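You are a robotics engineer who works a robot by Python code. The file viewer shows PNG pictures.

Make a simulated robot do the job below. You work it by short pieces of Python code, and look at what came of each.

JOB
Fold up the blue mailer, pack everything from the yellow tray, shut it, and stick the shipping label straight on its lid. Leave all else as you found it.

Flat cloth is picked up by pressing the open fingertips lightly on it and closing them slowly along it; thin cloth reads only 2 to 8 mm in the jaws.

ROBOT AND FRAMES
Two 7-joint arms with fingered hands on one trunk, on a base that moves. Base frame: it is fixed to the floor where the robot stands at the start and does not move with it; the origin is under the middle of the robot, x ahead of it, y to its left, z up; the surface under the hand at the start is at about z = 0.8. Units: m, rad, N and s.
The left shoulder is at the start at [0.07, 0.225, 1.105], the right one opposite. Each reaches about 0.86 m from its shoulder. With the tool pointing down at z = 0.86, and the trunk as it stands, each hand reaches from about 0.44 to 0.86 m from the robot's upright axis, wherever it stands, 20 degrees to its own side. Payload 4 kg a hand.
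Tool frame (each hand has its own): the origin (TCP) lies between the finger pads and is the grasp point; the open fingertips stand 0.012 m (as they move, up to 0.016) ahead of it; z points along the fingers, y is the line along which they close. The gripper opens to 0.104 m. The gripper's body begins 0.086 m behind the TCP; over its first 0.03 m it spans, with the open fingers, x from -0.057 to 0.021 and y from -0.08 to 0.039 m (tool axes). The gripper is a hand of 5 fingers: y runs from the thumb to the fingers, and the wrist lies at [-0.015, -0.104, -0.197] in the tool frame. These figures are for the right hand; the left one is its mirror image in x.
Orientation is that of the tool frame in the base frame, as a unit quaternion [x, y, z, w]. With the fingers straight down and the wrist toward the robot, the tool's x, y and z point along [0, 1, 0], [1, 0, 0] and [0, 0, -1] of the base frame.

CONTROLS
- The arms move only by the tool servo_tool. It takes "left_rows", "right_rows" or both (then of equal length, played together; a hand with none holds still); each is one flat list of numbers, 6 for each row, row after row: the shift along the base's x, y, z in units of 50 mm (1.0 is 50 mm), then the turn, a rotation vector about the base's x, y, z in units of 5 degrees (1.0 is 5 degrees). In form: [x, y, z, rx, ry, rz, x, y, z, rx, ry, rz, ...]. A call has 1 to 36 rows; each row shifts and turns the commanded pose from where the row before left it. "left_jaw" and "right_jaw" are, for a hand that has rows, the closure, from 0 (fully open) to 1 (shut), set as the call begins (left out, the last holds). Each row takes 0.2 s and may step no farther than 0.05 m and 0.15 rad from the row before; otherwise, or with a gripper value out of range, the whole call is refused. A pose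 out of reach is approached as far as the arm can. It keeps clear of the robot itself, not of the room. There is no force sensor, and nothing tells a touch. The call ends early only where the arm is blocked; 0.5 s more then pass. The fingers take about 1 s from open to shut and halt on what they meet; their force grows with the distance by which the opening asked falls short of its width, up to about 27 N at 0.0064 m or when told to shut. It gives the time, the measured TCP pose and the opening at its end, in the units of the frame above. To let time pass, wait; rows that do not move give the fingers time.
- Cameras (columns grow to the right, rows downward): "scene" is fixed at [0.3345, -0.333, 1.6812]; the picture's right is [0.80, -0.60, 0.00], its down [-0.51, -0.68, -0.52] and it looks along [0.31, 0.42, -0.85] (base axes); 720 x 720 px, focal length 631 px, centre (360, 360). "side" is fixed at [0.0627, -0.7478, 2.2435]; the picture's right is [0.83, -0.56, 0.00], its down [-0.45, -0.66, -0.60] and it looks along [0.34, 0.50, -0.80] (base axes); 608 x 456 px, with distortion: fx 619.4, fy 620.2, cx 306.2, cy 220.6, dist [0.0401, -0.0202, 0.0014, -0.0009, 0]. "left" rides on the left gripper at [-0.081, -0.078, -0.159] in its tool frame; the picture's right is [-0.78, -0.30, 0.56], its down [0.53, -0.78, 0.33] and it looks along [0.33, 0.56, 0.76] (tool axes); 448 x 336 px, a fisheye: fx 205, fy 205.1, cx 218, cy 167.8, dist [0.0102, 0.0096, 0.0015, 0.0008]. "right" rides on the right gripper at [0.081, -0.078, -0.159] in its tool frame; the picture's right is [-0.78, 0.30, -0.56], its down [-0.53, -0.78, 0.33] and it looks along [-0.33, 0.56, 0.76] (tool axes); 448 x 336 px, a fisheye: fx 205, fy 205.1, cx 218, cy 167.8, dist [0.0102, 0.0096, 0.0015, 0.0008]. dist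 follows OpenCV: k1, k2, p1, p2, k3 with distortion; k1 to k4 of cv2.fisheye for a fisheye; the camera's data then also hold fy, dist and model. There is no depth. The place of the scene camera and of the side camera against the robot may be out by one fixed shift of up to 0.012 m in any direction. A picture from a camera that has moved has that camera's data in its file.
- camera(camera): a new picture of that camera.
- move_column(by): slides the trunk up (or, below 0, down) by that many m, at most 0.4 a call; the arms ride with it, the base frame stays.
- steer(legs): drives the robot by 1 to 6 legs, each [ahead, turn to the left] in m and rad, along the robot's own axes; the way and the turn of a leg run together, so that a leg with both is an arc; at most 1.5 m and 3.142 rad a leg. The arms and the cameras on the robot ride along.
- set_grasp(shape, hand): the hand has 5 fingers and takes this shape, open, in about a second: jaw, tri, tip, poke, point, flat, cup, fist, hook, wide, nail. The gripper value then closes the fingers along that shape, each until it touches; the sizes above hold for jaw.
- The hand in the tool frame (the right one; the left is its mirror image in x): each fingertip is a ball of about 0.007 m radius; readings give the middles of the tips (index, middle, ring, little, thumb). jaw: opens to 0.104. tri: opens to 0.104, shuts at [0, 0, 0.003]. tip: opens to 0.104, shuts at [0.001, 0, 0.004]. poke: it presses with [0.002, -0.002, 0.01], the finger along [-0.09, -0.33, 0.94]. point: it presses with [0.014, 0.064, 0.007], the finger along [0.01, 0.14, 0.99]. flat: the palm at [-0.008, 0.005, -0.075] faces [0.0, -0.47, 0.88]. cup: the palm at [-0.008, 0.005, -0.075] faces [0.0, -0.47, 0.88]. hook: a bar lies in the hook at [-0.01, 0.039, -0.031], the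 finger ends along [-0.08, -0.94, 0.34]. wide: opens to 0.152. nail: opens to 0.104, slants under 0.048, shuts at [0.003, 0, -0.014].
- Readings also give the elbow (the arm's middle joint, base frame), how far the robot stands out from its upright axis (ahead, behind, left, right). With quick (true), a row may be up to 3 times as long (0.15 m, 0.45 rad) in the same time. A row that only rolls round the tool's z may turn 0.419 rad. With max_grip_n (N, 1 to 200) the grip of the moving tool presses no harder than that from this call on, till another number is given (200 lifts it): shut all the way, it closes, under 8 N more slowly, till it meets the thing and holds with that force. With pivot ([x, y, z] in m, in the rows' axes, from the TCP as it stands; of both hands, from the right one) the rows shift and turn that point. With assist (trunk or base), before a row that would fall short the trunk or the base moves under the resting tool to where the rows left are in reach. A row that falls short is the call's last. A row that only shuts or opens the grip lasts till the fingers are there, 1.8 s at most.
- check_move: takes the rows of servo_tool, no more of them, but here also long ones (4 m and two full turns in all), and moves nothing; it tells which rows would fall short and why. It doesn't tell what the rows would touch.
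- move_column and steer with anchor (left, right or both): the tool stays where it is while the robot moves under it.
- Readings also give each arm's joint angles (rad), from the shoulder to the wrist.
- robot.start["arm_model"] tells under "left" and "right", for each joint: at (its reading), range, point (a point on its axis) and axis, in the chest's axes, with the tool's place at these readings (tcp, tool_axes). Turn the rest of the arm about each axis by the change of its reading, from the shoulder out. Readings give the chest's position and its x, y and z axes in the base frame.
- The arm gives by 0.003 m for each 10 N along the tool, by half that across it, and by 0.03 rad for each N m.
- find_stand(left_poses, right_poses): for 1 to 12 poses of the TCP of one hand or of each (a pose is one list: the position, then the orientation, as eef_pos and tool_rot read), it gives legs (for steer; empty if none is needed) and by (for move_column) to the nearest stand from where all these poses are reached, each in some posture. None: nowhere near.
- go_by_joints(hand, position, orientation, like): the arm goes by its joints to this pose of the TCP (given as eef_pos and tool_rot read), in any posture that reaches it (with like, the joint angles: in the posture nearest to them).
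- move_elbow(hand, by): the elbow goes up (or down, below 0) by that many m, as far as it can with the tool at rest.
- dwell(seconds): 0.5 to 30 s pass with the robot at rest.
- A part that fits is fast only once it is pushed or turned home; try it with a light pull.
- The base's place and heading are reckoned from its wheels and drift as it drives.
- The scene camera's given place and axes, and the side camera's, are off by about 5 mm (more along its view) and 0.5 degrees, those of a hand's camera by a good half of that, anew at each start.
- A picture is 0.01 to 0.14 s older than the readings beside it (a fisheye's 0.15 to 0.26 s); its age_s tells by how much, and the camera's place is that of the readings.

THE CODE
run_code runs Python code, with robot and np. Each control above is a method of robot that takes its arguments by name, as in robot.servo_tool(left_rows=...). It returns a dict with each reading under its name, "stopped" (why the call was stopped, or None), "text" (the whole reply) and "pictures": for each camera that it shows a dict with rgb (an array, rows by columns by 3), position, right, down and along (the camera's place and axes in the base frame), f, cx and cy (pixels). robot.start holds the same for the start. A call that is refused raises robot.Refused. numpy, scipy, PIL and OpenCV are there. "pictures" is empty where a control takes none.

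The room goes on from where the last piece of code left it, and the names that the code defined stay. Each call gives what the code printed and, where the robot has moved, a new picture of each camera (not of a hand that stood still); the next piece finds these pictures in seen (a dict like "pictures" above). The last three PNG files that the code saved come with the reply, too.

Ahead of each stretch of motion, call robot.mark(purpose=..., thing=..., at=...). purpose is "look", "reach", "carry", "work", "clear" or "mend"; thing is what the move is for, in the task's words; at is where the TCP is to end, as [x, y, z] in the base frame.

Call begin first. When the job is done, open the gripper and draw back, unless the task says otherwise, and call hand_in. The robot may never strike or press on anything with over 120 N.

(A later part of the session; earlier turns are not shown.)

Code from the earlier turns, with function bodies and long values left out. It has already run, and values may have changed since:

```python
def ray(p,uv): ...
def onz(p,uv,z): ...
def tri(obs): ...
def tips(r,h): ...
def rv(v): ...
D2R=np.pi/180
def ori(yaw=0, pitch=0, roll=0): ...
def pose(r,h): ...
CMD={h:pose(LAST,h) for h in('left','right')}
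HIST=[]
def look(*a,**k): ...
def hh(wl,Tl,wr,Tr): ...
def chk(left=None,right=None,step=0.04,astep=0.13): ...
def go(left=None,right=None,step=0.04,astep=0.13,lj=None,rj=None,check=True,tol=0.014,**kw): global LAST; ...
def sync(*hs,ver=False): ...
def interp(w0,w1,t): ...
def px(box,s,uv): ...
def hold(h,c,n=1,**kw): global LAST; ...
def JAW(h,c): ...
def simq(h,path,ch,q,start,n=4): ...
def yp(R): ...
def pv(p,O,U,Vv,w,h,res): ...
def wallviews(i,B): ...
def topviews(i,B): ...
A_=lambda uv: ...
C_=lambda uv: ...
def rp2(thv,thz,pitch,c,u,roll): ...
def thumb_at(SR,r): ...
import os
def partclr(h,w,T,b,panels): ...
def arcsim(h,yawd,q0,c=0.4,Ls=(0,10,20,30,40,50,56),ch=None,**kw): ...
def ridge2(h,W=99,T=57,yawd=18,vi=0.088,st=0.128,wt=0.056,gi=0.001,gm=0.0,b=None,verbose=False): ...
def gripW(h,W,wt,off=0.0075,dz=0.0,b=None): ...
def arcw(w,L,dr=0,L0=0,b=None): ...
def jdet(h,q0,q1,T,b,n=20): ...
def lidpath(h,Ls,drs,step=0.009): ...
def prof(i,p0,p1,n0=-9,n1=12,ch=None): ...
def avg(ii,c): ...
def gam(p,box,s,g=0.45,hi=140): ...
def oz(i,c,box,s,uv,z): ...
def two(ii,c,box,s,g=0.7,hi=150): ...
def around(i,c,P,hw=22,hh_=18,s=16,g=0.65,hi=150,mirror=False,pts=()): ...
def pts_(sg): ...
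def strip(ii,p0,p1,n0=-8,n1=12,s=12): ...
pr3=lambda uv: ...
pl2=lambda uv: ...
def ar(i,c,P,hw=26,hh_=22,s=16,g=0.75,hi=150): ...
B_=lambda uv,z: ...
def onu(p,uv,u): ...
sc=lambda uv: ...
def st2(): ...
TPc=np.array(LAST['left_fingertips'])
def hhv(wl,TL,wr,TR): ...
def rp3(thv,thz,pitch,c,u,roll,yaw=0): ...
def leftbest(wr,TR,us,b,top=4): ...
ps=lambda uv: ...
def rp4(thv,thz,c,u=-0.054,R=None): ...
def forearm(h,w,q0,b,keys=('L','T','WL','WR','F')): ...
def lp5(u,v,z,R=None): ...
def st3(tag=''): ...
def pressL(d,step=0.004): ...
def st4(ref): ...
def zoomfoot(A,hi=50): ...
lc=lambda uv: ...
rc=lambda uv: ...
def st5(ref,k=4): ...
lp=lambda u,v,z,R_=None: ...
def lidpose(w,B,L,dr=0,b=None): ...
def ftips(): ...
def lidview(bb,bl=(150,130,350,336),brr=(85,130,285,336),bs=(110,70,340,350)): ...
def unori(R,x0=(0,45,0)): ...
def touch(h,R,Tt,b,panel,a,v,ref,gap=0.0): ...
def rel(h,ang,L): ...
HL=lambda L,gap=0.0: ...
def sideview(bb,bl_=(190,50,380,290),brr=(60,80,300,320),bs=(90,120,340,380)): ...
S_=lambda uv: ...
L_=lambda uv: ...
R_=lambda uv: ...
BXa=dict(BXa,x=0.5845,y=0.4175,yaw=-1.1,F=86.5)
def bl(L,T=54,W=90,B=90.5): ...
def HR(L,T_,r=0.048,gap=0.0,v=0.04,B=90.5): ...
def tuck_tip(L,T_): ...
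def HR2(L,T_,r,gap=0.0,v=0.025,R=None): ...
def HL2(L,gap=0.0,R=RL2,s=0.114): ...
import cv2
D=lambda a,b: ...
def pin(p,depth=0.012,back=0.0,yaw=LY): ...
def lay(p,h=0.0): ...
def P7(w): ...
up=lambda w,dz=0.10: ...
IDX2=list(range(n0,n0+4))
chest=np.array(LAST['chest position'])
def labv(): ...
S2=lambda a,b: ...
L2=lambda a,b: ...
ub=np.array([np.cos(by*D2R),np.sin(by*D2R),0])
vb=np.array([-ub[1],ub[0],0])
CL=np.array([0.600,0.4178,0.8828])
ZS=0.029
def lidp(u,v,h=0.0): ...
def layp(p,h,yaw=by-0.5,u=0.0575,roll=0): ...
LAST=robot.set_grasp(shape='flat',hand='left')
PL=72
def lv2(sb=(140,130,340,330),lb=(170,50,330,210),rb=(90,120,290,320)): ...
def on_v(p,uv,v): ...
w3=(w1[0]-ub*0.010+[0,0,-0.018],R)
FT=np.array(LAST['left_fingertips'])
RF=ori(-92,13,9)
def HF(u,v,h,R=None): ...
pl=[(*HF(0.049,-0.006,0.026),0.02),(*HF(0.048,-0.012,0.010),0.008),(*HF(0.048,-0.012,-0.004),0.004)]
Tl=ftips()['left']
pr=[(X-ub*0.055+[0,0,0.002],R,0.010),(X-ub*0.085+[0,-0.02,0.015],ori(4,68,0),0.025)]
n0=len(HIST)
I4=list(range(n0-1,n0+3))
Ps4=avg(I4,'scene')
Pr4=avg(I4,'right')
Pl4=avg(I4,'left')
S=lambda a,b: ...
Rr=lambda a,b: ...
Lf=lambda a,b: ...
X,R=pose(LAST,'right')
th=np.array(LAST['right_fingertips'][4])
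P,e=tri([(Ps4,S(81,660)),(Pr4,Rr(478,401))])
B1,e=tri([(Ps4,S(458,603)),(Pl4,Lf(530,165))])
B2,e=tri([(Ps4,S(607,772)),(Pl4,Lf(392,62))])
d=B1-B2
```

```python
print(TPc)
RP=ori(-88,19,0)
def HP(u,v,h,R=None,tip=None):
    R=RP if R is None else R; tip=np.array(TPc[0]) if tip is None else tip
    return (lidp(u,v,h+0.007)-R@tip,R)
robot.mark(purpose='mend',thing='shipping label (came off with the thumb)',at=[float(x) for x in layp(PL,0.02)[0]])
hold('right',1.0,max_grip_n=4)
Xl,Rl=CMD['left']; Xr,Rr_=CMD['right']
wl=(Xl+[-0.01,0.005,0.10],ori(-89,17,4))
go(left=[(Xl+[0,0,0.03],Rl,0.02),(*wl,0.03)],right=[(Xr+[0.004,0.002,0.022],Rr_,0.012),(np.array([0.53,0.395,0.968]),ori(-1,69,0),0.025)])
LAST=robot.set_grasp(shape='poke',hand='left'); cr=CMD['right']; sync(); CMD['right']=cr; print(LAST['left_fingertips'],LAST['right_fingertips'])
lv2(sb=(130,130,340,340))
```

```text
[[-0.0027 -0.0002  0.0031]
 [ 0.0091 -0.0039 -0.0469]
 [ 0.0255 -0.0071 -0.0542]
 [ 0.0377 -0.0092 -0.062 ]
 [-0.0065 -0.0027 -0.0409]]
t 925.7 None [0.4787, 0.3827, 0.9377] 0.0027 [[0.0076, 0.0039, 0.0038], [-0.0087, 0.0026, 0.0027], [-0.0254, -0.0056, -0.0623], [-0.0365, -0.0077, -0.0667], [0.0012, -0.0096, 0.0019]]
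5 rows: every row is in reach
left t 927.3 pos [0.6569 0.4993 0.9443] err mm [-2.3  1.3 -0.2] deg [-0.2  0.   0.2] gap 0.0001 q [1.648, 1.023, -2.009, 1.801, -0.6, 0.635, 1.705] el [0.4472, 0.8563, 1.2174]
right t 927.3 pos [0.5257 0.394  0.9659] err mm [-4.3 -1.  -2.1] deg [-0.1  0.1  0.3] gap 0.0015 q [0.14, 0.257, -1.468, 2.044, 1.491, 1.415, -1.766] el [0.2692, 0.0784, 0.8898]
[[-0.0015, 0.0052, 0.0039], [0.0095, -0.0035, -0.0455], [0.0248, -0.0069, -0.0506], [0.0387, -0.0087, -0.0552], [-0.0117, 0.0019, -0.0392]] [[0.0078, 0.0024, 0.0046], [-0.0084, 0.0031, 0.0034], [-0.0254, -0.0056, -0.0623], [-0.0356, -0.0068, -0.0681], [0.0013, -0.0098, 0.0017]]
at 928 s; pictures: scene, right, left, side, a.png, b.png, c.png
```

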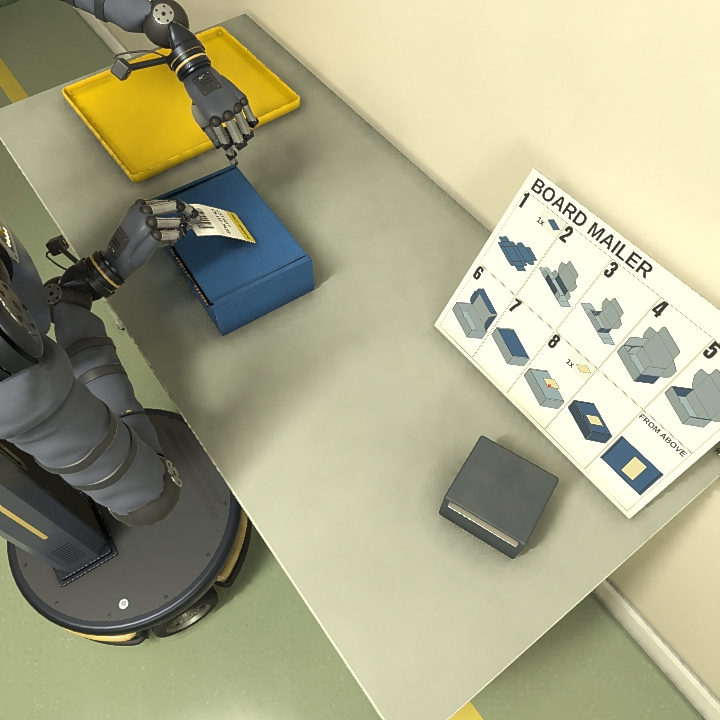

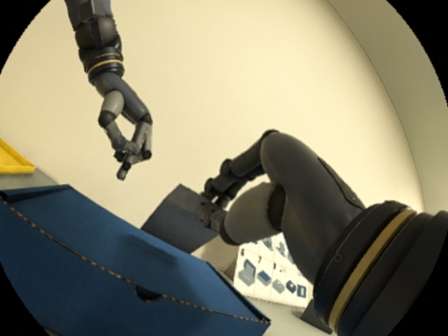

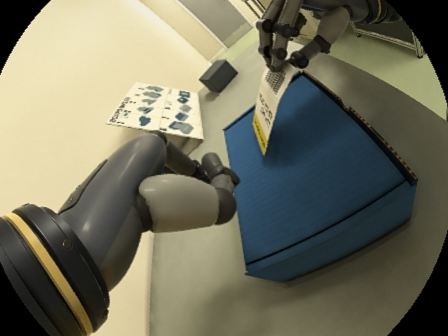

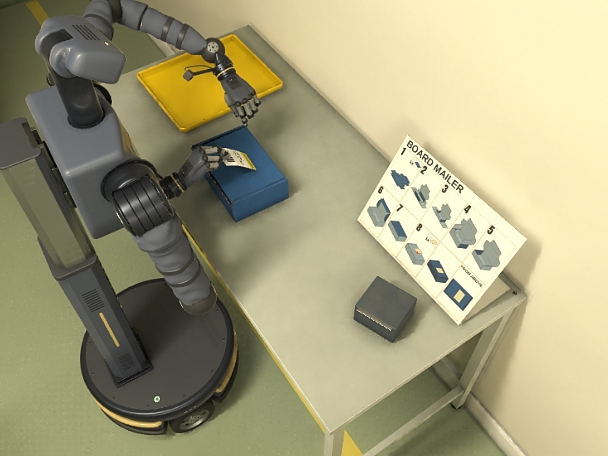

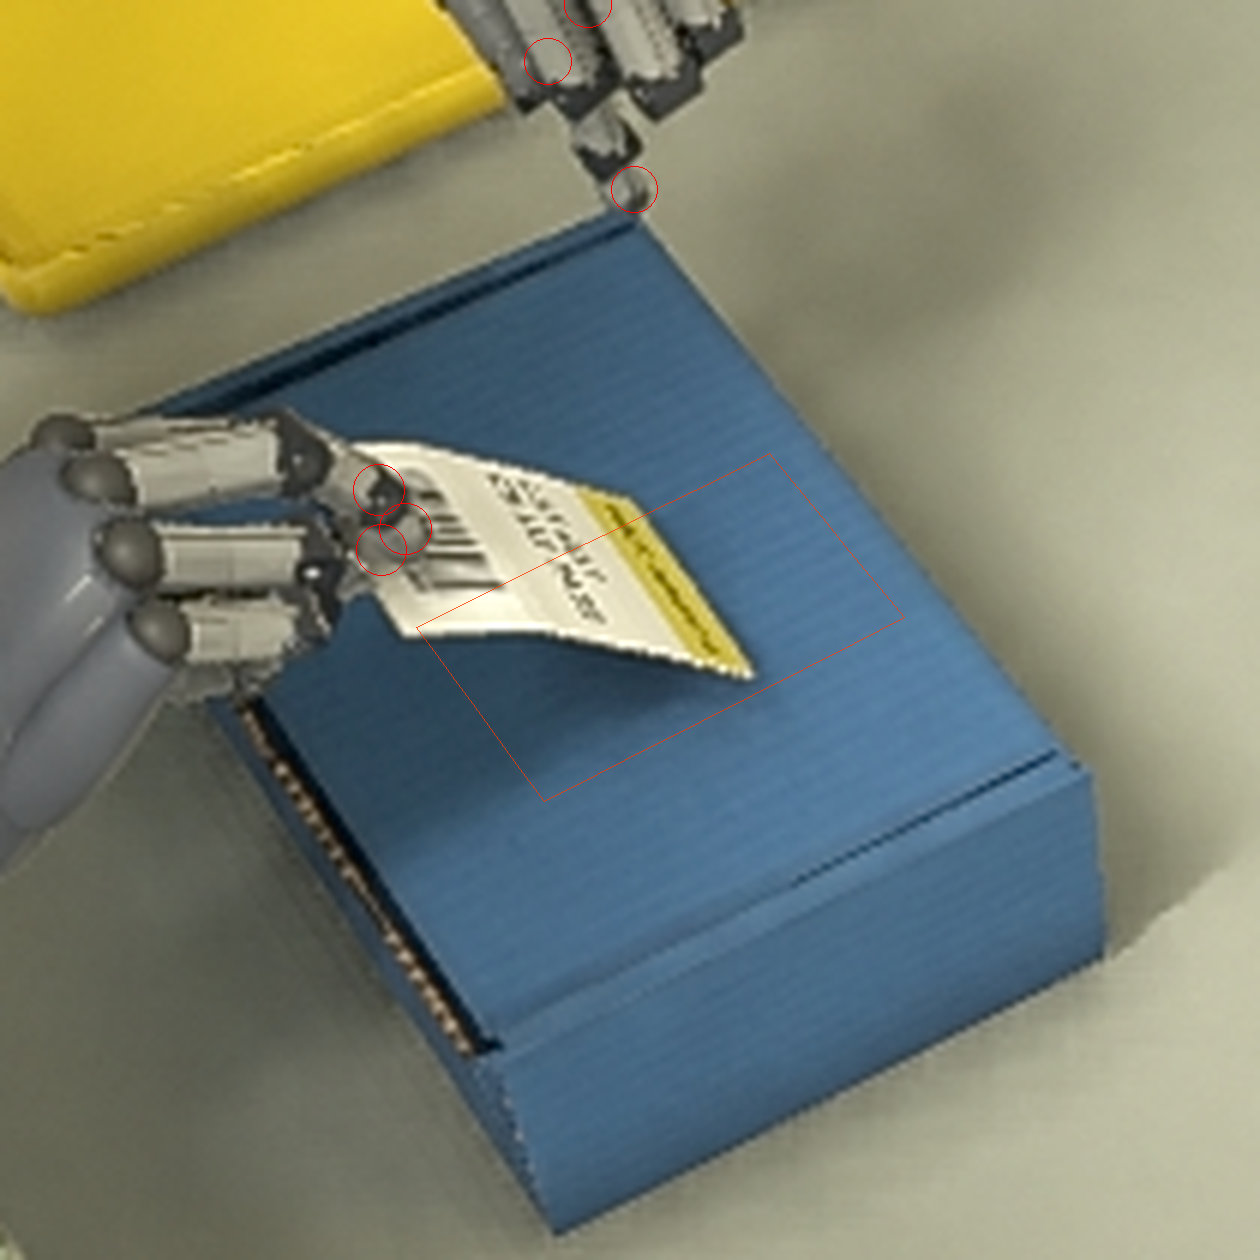

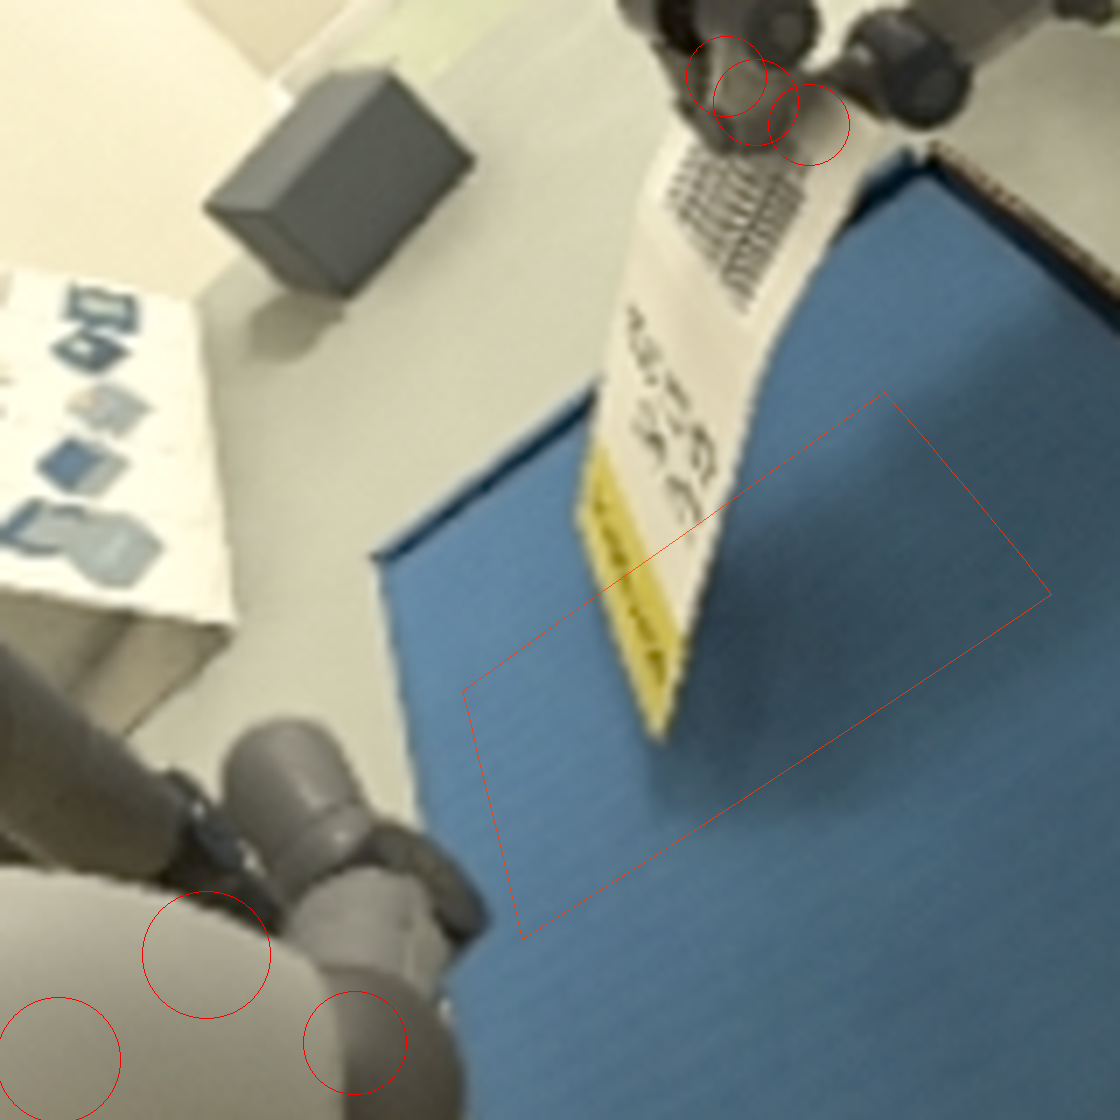

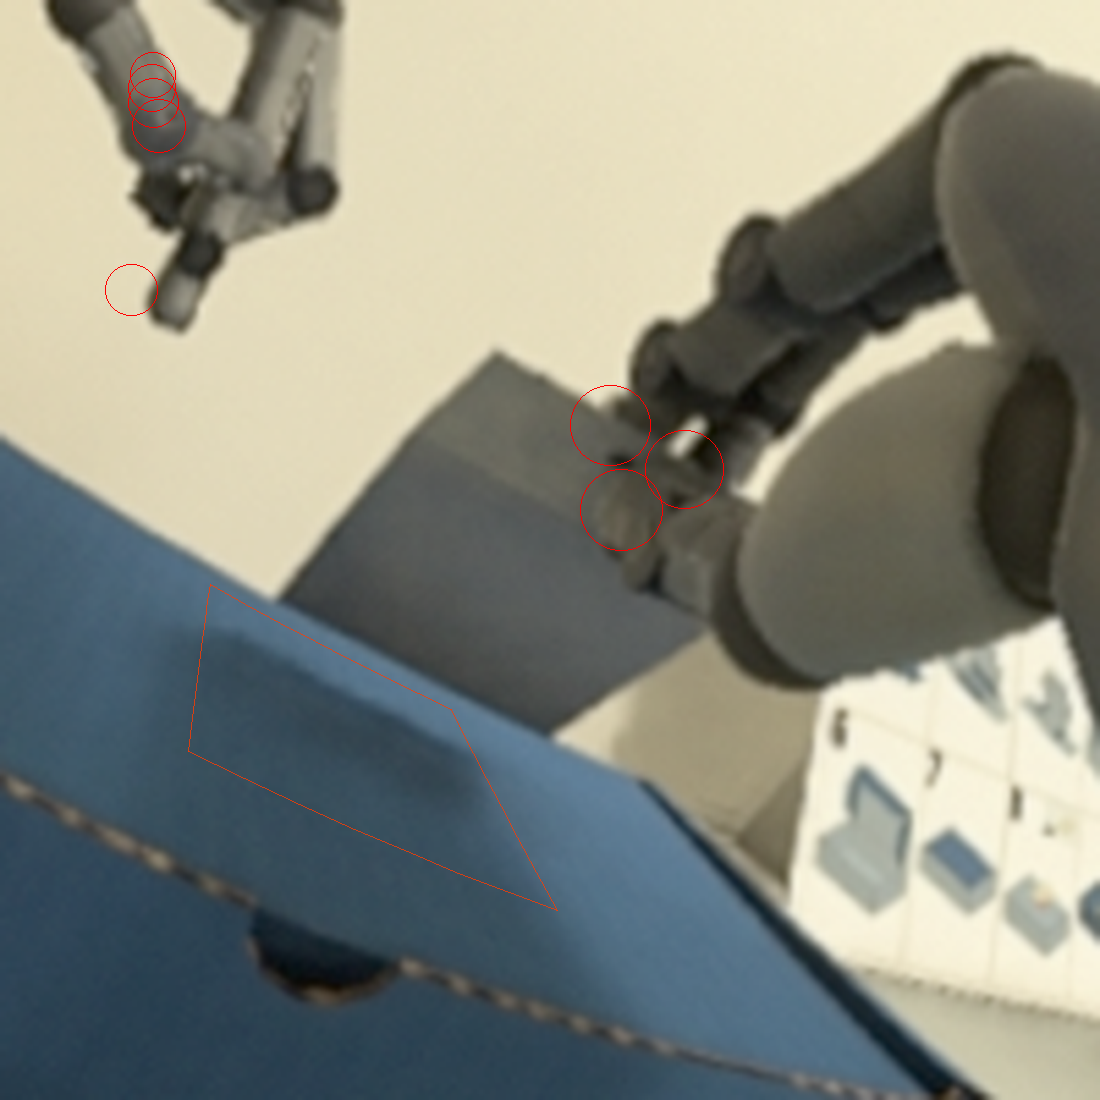

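```python
n0=len(HIST)
for i in range(3): look()
I5=list(range(n0-1,n0+3)); Ps5=avg(I5,'scene'); Pr5=avg(I5,'right'); Pl5=avg(I5,'left')
# box shift by aligning edges with the earlier unobstructed picture
Ps2=avg(IDX2,'scene')
def patchshift(A,B,c,rad=9,srch=14):
    a=cv2.resize(A['rgb'][c[1]-rad:c[1]+rad+1,c[0]-rad:c[0]+rad+1].astype(np.float32),None,fx=6,fy=6,interpolation=cv2.INTER_CUBIC)
    b=cv2.resize(B['rgb'][c[1]-rad-srch:c[1]+rad+srch+1,c[0]-rad-srch:c[0]+rad+srch+1].astype(np.float32),None,fx=6,fy=6,interpolation=cv2.INTER_CUBIC)
    m=cv2.matchTemplate(b,a,cv2.TM_CCOEFF_NORMED); i=np.unravel_index(m.argmax(),m.shape); return np.array([i[1],i[0]])/6-srch,m.max()
def boxmove(B,names):
    ref={'wallFL':((151,201),0.886),'wallBL':((241,160),0.888),'wallBR':((320,252),0.888),'wallFR':((222,300),0.886),'FRb':((233,330),0.8),'BRb':((323,283),0.8)}
    P0=[];P1=[]
    for n in names:
        c,z=ref[n]; s,m=patchshift(Ps2,B,c,7); P0.append(onz(Ps2,c,z)[:2]); P1.append(onz(B,np.array(c)+s,z)[:2]); print(n,np.round(s,2),round(float(m),3),np.round((P1[-1]-P0[-1])*1e3,1))
    P0=np.array(P0);P1=np.array(P1); a=P0-P0.mean(0); b=P1-P1.mean(0); ang=np.arctan2((a[:,0]*b[:,1]-a[:,1]*b[:,0]).sum(),(a*b).sum())
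    Rz=rv([0,0,ang])[:2,:2]; c=P1.mean(0)+Rz@(np.array([0.600,0.4178])-P0.mean(0)); return c,-1.7+np.degrees(ang)
print(boxmove(Ps4,['wallFL','wallBR','wallFR','FRb','BRb'])); print(boxmove(Ps5,['wallBL','wallBR','wallFR','FRb','BRb']))
S=lambda a,b:px((130,130),6,(a,b))
B1,e=tri([(Ps5,S(632,497)),(Pl5,Lf(659,745))]); print('BL',B1,e)
B2,e=tri([(Ps5,S(757,681)),(Pl5,Lf(574,512))]); print('BR',B2,e)
d=B1-B2; print('yaw',np.degrees(np.arctan2(d[1],d[0]))-90,np.linalg.norm(d),'roll',np.degrees(np.arcsin(d[2]/np.linalg.norm(d))))
X,R=pose(LAST,'right'); print(X,unori(R),CMD['right'][0],R.T@(B1-X),R.T@(B2-X))
gam(Ps5,(170,185,270,255),16,0.9,255).save('a.png'); gam(Pl5,(235,50,315,170),11,0.8,255).save('b.png'); os.remove('c.png')
```

```text
wallFL [-7.83  3.  ] 0.968 [-14.3   1.4]
wallBR [-8.83  5.67] 0.908 [-18.6  -1.6]
wallFR [-11.   5.] 0.927 [-18.8   1.6]
FRb [-10.5    5.17] 0.964 [-19.6   1.2]
BRb [-8.83  6.  ] 0.973 [-20.2  -1.9]
(array([0.5831, 0.4175]), np.float64(-2.7512465109230395))
wallBL [-14.   7.] 0.667 [-30.1  -1.2]
wallBR [-8.83  5.67] 0.914 [-18.6  -1.6]
wallFR [-11.   5.] 0.92 [-18.8   1.6]
FRb [-10.5    5.17] 0.964 [-19.6   1.2]
BRb [-8.67  5.83] 0.973 [-19.8  -1.8]
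(array([0.5772, 0.4172]), np.float64(-0.6925160579403908))
BL [0.613  0.4296 0.8989] [array([ 0.5875, -0.4566]), array([ 0.9623, -0.3689])]
BR [0.6075 0.3507 0.8981] [array([ 1.2518, -0.9639]), array([ 1.5806, -0.6382])]
yaw -3.934531037822566 0.07908477171366302 roll 0.617122590447765
[0.5281 0.3932 0.9659] [-0.8 68.9 -0. ] [0.53  0.395 0.968] [ 0.0376 -0.0321  0.1028] [-0.0413 -0.0345  0.0991]
at 928 s; pictures: a.png, b.png
```

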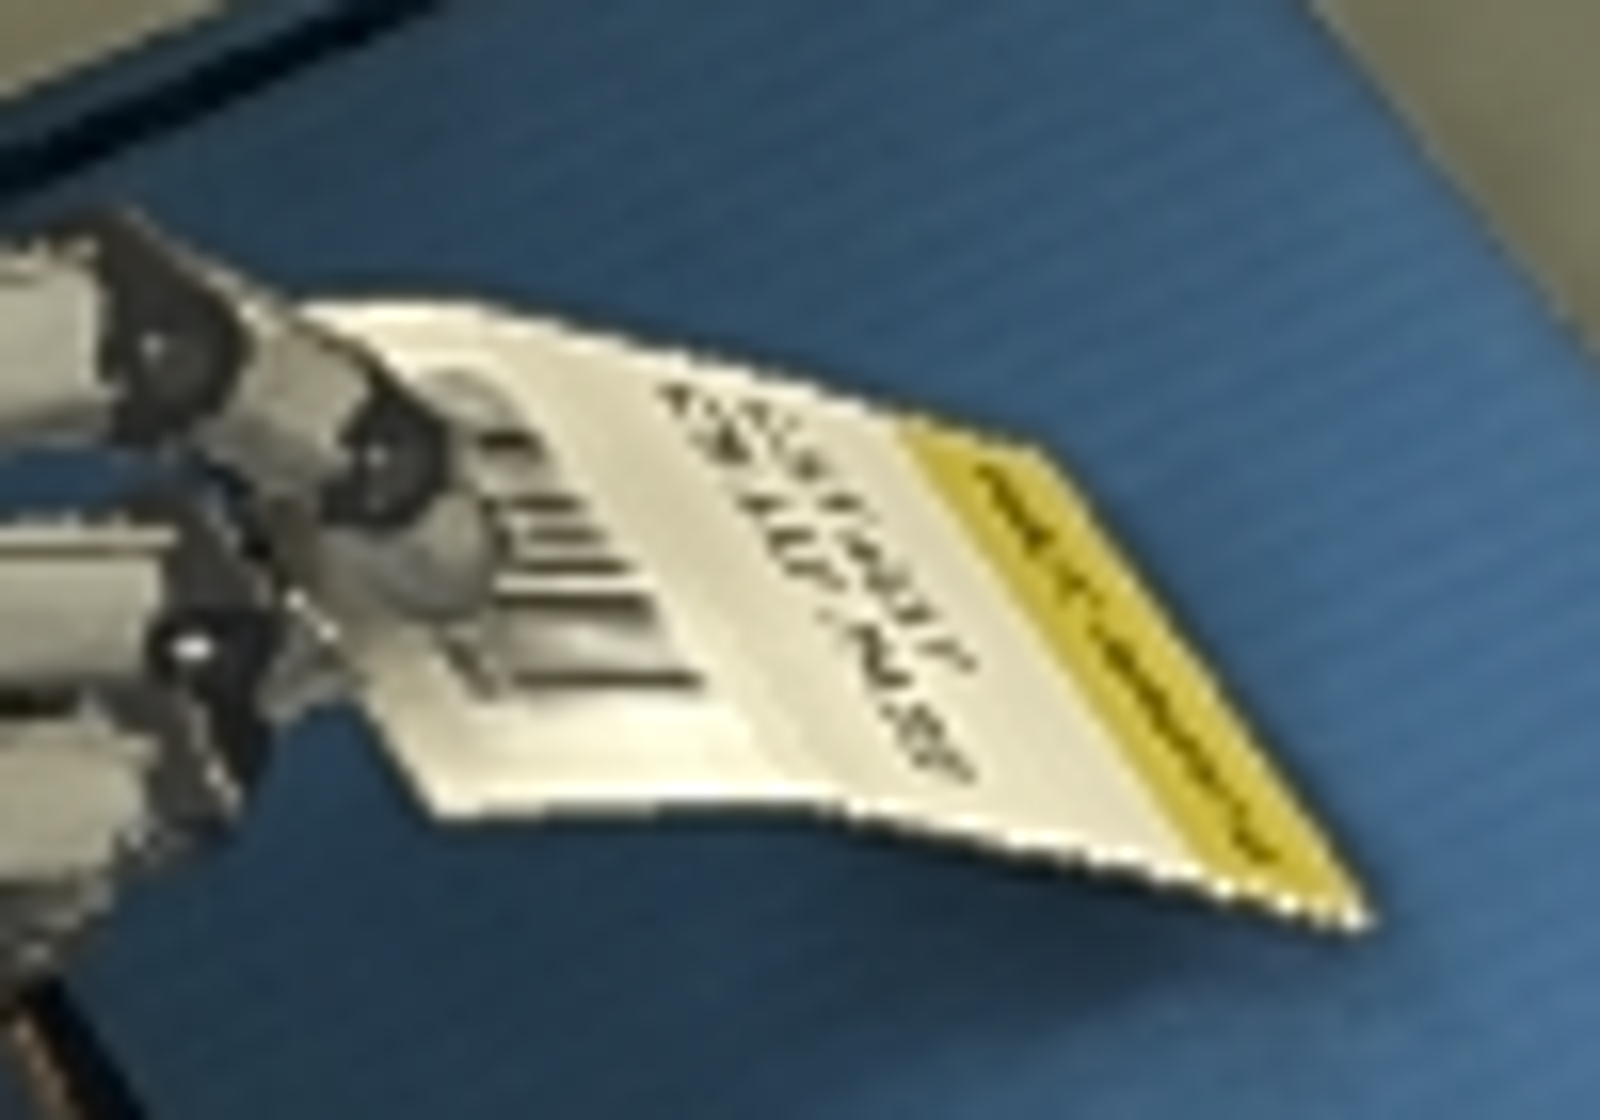

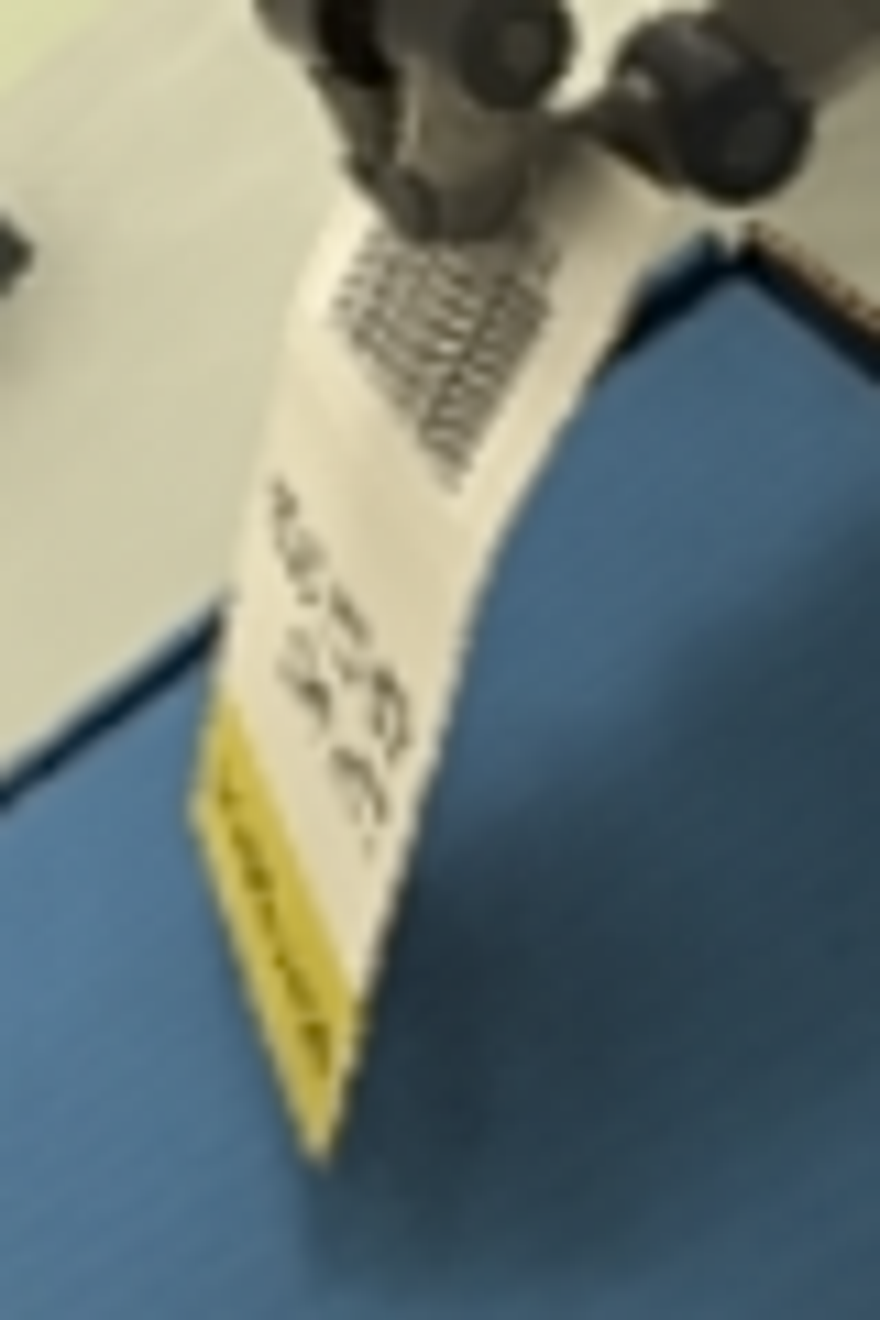

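```python
by=-2.75; ub=np.array([np.cos(by*D2R),np.sin(by*D2R),0]); vb=np.array([-ub[1],ub[0],0]); CL=np.array([0.583,0.4175,0.8828])
BXa.update(x=0.5835,y=0.4185,yaw=by); BL_=bl(91.2,88)
TGT=np.array([lidp(0.0575,0.0185),lidp(0.0575,-0.0585),lidp(-0.0575,-0.0585),lidp(-0.0575,0.0185)]); sgt=[(TGT[i],TGT[(i+1)%4]) for i in range(4)]
S16=lambda a,b:px((170,185),16,(a,b))
for dz in (0,0.0008):
    d=onz(Ps5,S16(1040,452),0.8985+dz)-onz(Ps5,S16(1378,935),0.8985); print('scene yaw',np.degrees(np.arctan2(d[1],d[0]))-90,np.linalg.norm(d))
FE=np.array([-0.002,-0.033,0.101]); yawR=-1.0+(by+4.3)
wA=layp(68,0.008,yaw=yawR,u=0.058); wB=layp(67,0.0,yaw=yawR,u=0.058)
Rz_=ori(yawR,62,0); vv=(wB[0]-CL)@vb
wD=(lidp(-0.043,vv,0.030),Rz_); wC=interp(wB,wD,0.5); wC=(wC[0]-ub*0.003+[0,0,0.002],wC[1])
for w in (wA,wB,wC,wD): print(np.round([(w[0]-CL)@ub,(w[0]-CL)@vb,w[0][2]-CL[2]],4), np.round(np.linalg.norm(w[0]+w[1]@[0,-0.003,0.003]-lidp(0.058,-0.02)),4))
print(partclr('right',wD,JAW('right',0.85),BL_,['L','F']))
TP=np.array(LAST['left_fingertips']); print(hh(HP(0.034,-0.018,0),TPc,wD,JAW('right',0.85)))
chk(left=[HP(0.04,-0.01,0.035),HP(0.034,-0.018,-0.004)],right=[wA,wB,wC,wD])
print(simq('left',[HP(0.04,-0.01,0.035),HP(0.034,-0.018,-0.004),HP(-0.045,-0.045,0)],chest,LAST['left_joint angles'],CMD['left']))
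```

```text
scene yaw -4.4636958159385784 0.07949187063831709
scene yaw -4.29409867226714 0.078717614101621
[-0.0233 -0.0227  0.0781] 0.1077
[-0.0221 -0.0226  0.0715] 0.1025
[-0.0355 -0.0226  0.0521] 0.1032
[-0.043  -0.0226  0.0288] 0.1024
{'L': {np.str_('th'): 7, np.str_('tht'): 8}, 'F': {np.str_('th'): 8}}
f0-f1 47
7 rows: every row is in reach
[(array([ 1.631 ,  0.824 , -2.0605,  1.8797, -0.6043,  0.399 ,  1.8624]), np.float64(4.2102684338231763e-07), array([0.4927, 0.8124, 1.2143])), (array([ 1.5226,  0.791 , -2.0471,  1.8449, -0.6152,  0.3479,  1.8015]), np.float64(1.6453301946088902e-07), array([0.499 , 0.8041, 1.1884])), (array([ 1.6604,  0.7393, -2.279 ,  2.1174, -0.6542,  0.0383,  1.8895]), np.float64(8.853492343424342e-07), array([0.5088, 0.7926, 1.2192]))]
at 928 s; pictures: scene, side
```

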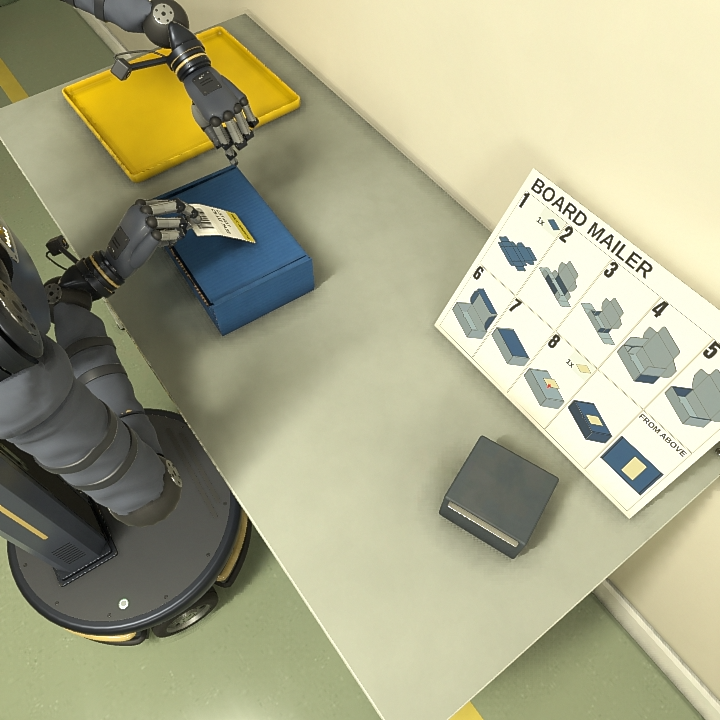

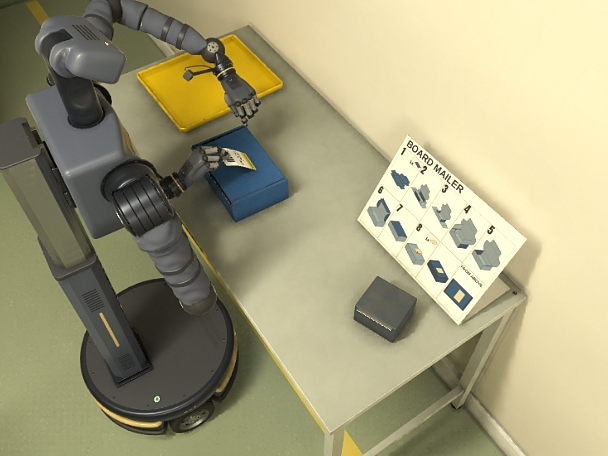

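```python
Xc,Rc=CMD['right']; FE=Rc.T@((B1+B2)/2-Xc); print(FE)
wA=layp(68,0.008,yaw=yawR,u=0.058); wB=layp(67,0.0,yaw=yawR,u=0.058); vv=(wB[0]-CL)@vb
wD=(lidp(-0.042,vv,0.031),Rz_); wC=interp(wB,wD,0.5); wC=(wC[0]-ub*0.003+[0,0,0.002],wC[1])
RP=ori(-86,22,0); wl=HP(0.038,-0.005,0.03)
pl=[interp(CMD['left'],wl,t) for t in (0.3,0.5,0.8)]+[wl]
robot.mark(purpose='carry',thing='shipping label',at=[float(x) for x in wD[0]])
go(left=pl,right=[(*wA,0.012),(*wB,0.005),(*wC,0.007),(*wD,0.007)])
lv2(sb=(130,130,340,340),lb=(170,10,340,170)); print(LAST['left_fingertips'])
```

```text
[-0.0034 -0.0361  0.0999]
13 rows: every row is in reach
left t 931.3 pos [0.6219 0.4114 0.924 ] err mm [-1.4 -0.4  0.1] deg [-0.1  0.   0.3] gap 0.0001 q [1.557, 0.887, -2.011, 1.902, -0.574, 0.368, 1.794] el [0.4818, 0.8252, 1.198]
right t 931.3 pos [0.5399 0.3988 0.9107] err mm [-0.1  0.3 -1.9] deg [-0.  -0.2  0.5] gap 0.001 q [0.127, 0.265, -1.433, 1.957, 1.6, 1.375, -1.682] el [0.2668, 0.0758, 0.8883]
[[-0.002, 0.0016, 0.0031], [0.0091, -0.004, -0.0467], [0.025, -0.0063, -0.0552], [0.0375, -0.0088, -0.0626], [-0.0062, -0.0034, -0.0408]]
at 931 s; pictures: scene, right, left, side, a.png, b.png, c.png
```

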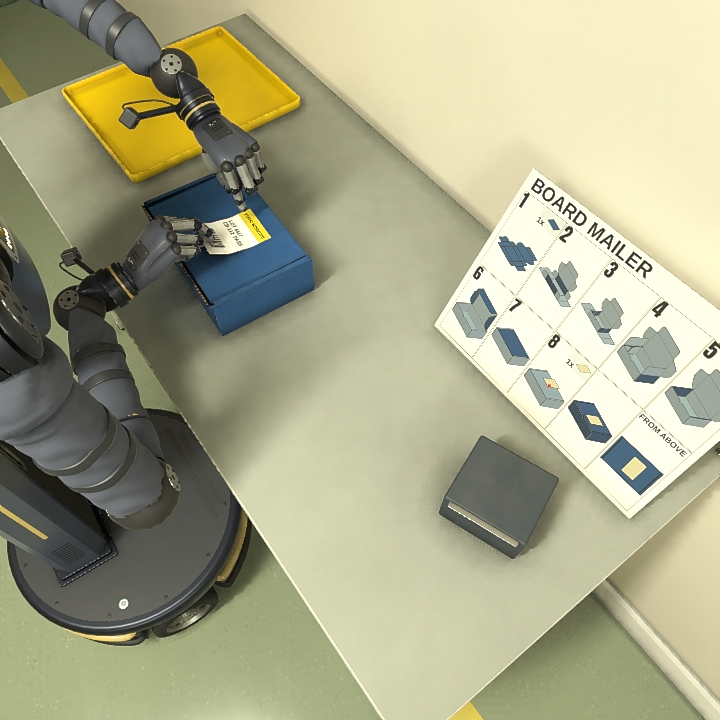

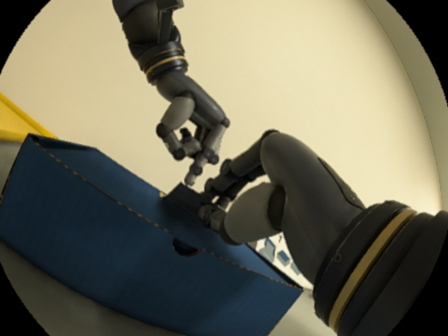

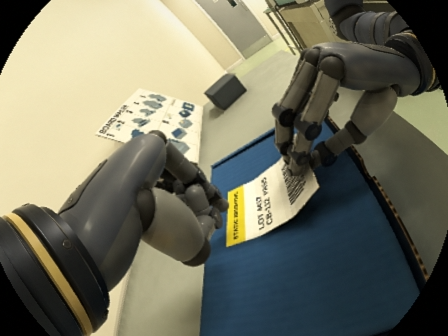

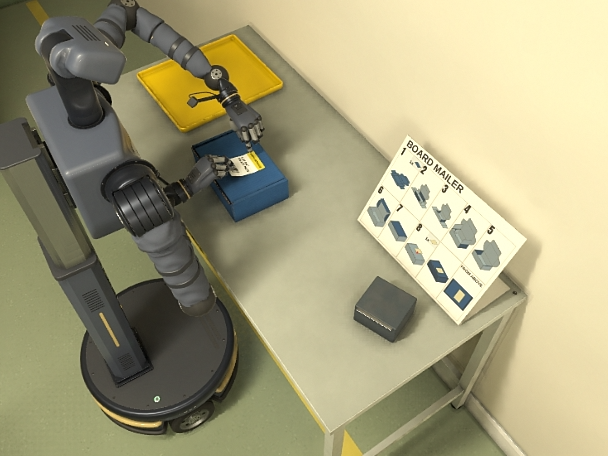

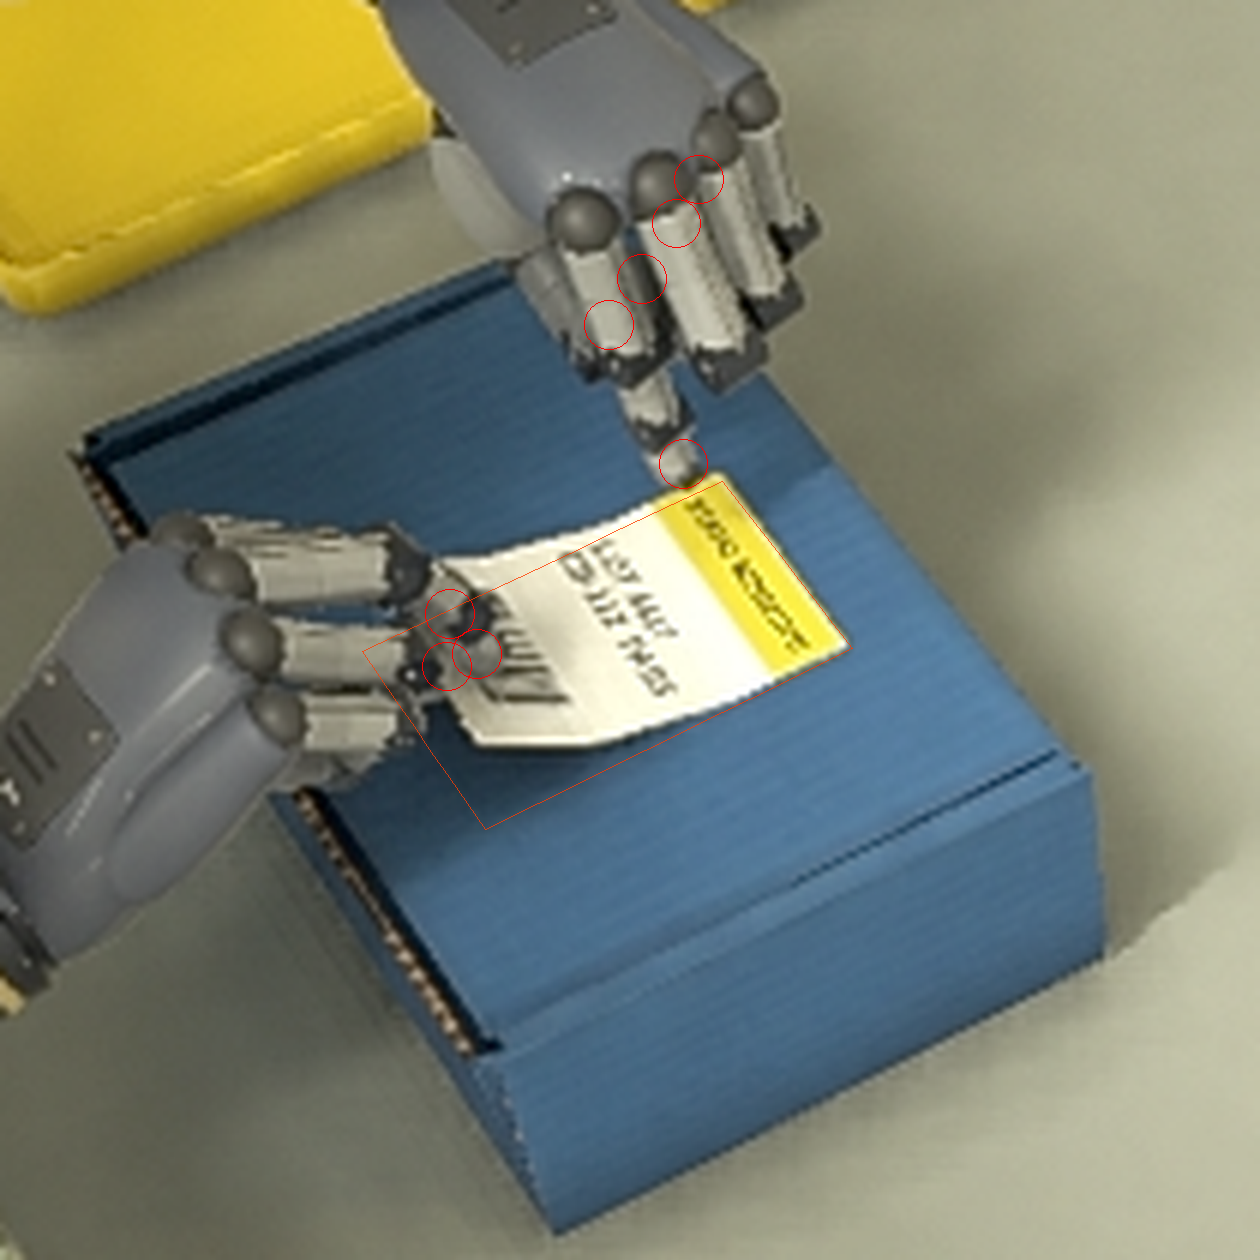

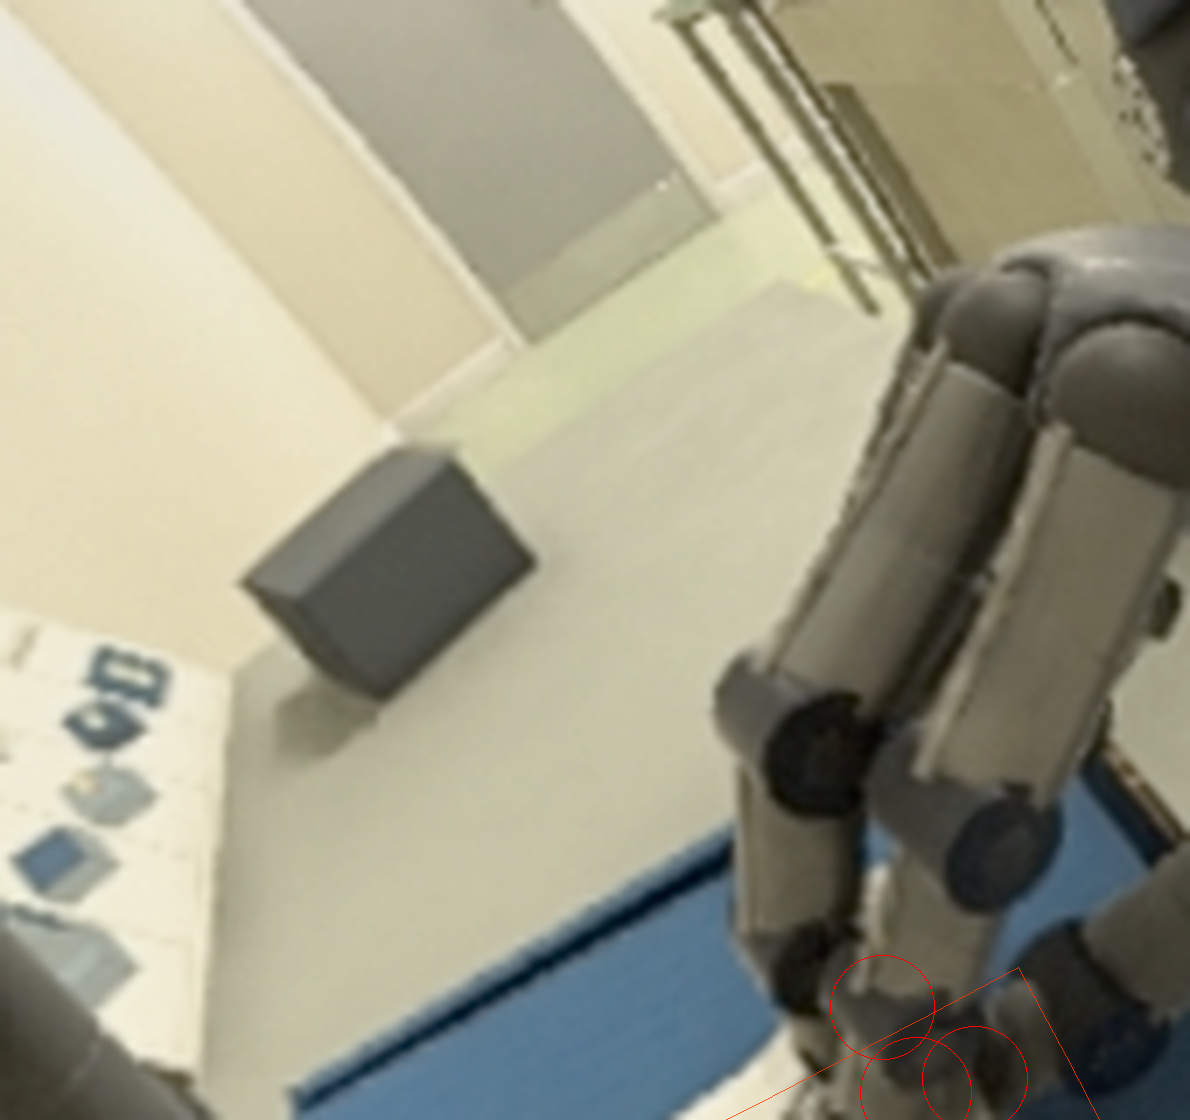

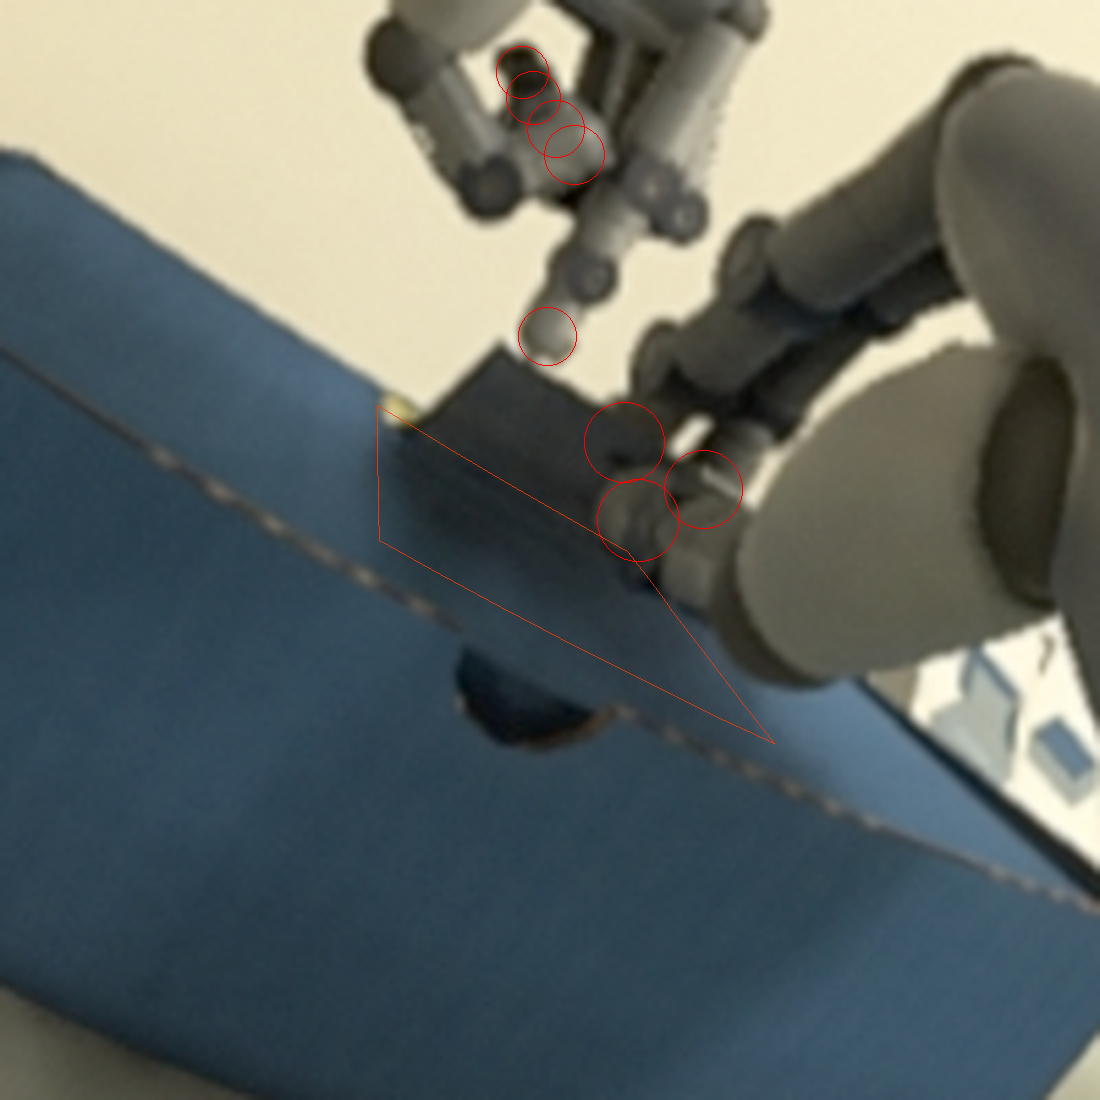

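```python
TPn=np.array(LAST['left_fingertips'][0])
pl=[(*HP(0.036,-0.019,0.006,tip=TPn),0.012),(*HP(0.036,-0.019,-0.007,tip=TPn),0.004)]
robot.mark(purpose='work',thing='shipping label (press its far end on the lid)',at=[float(x) for x in pl[-1][0]])
go(left=pl)
def lv3(): 
    lv2(sb=(130,130,340,340),lb=(190,120,370,290)); print(LAST['left_fingertips'][0],LAST['right_fingertips'][4])
    for h in ('left','right'):
        t=tips(LAST,h)[0 if h=='left' else 4]; print(h,np.round([(t-CL)@ub,(t-CL)@vb,t[2]-lidp((t-CL)@ub,0)[2]],4))
lv3()
```

```text
7 rows: every row is in reach
left t 932.9 pos [0.6215 0.3982 0.8932] err mm [ 1.6 -1.4  7.1] deg [-0.4 -0.2  0.4] gap 0.0001 q [1.457, 0.838, -1.984, 1.861, -0.574, 0.323, 1.738] el [0.4894, 0.8127, 1.1745]
[-0.002, 0.0016, 0.0031] [0.0003, -0.0105, 0.0023]
left [ 0.0377 -0.0203  0.007 ]
right [-0.0452 -0.0205  0.0198]
at 933 s; pictures: scene, left, side, a.png, b.png, c.png
```

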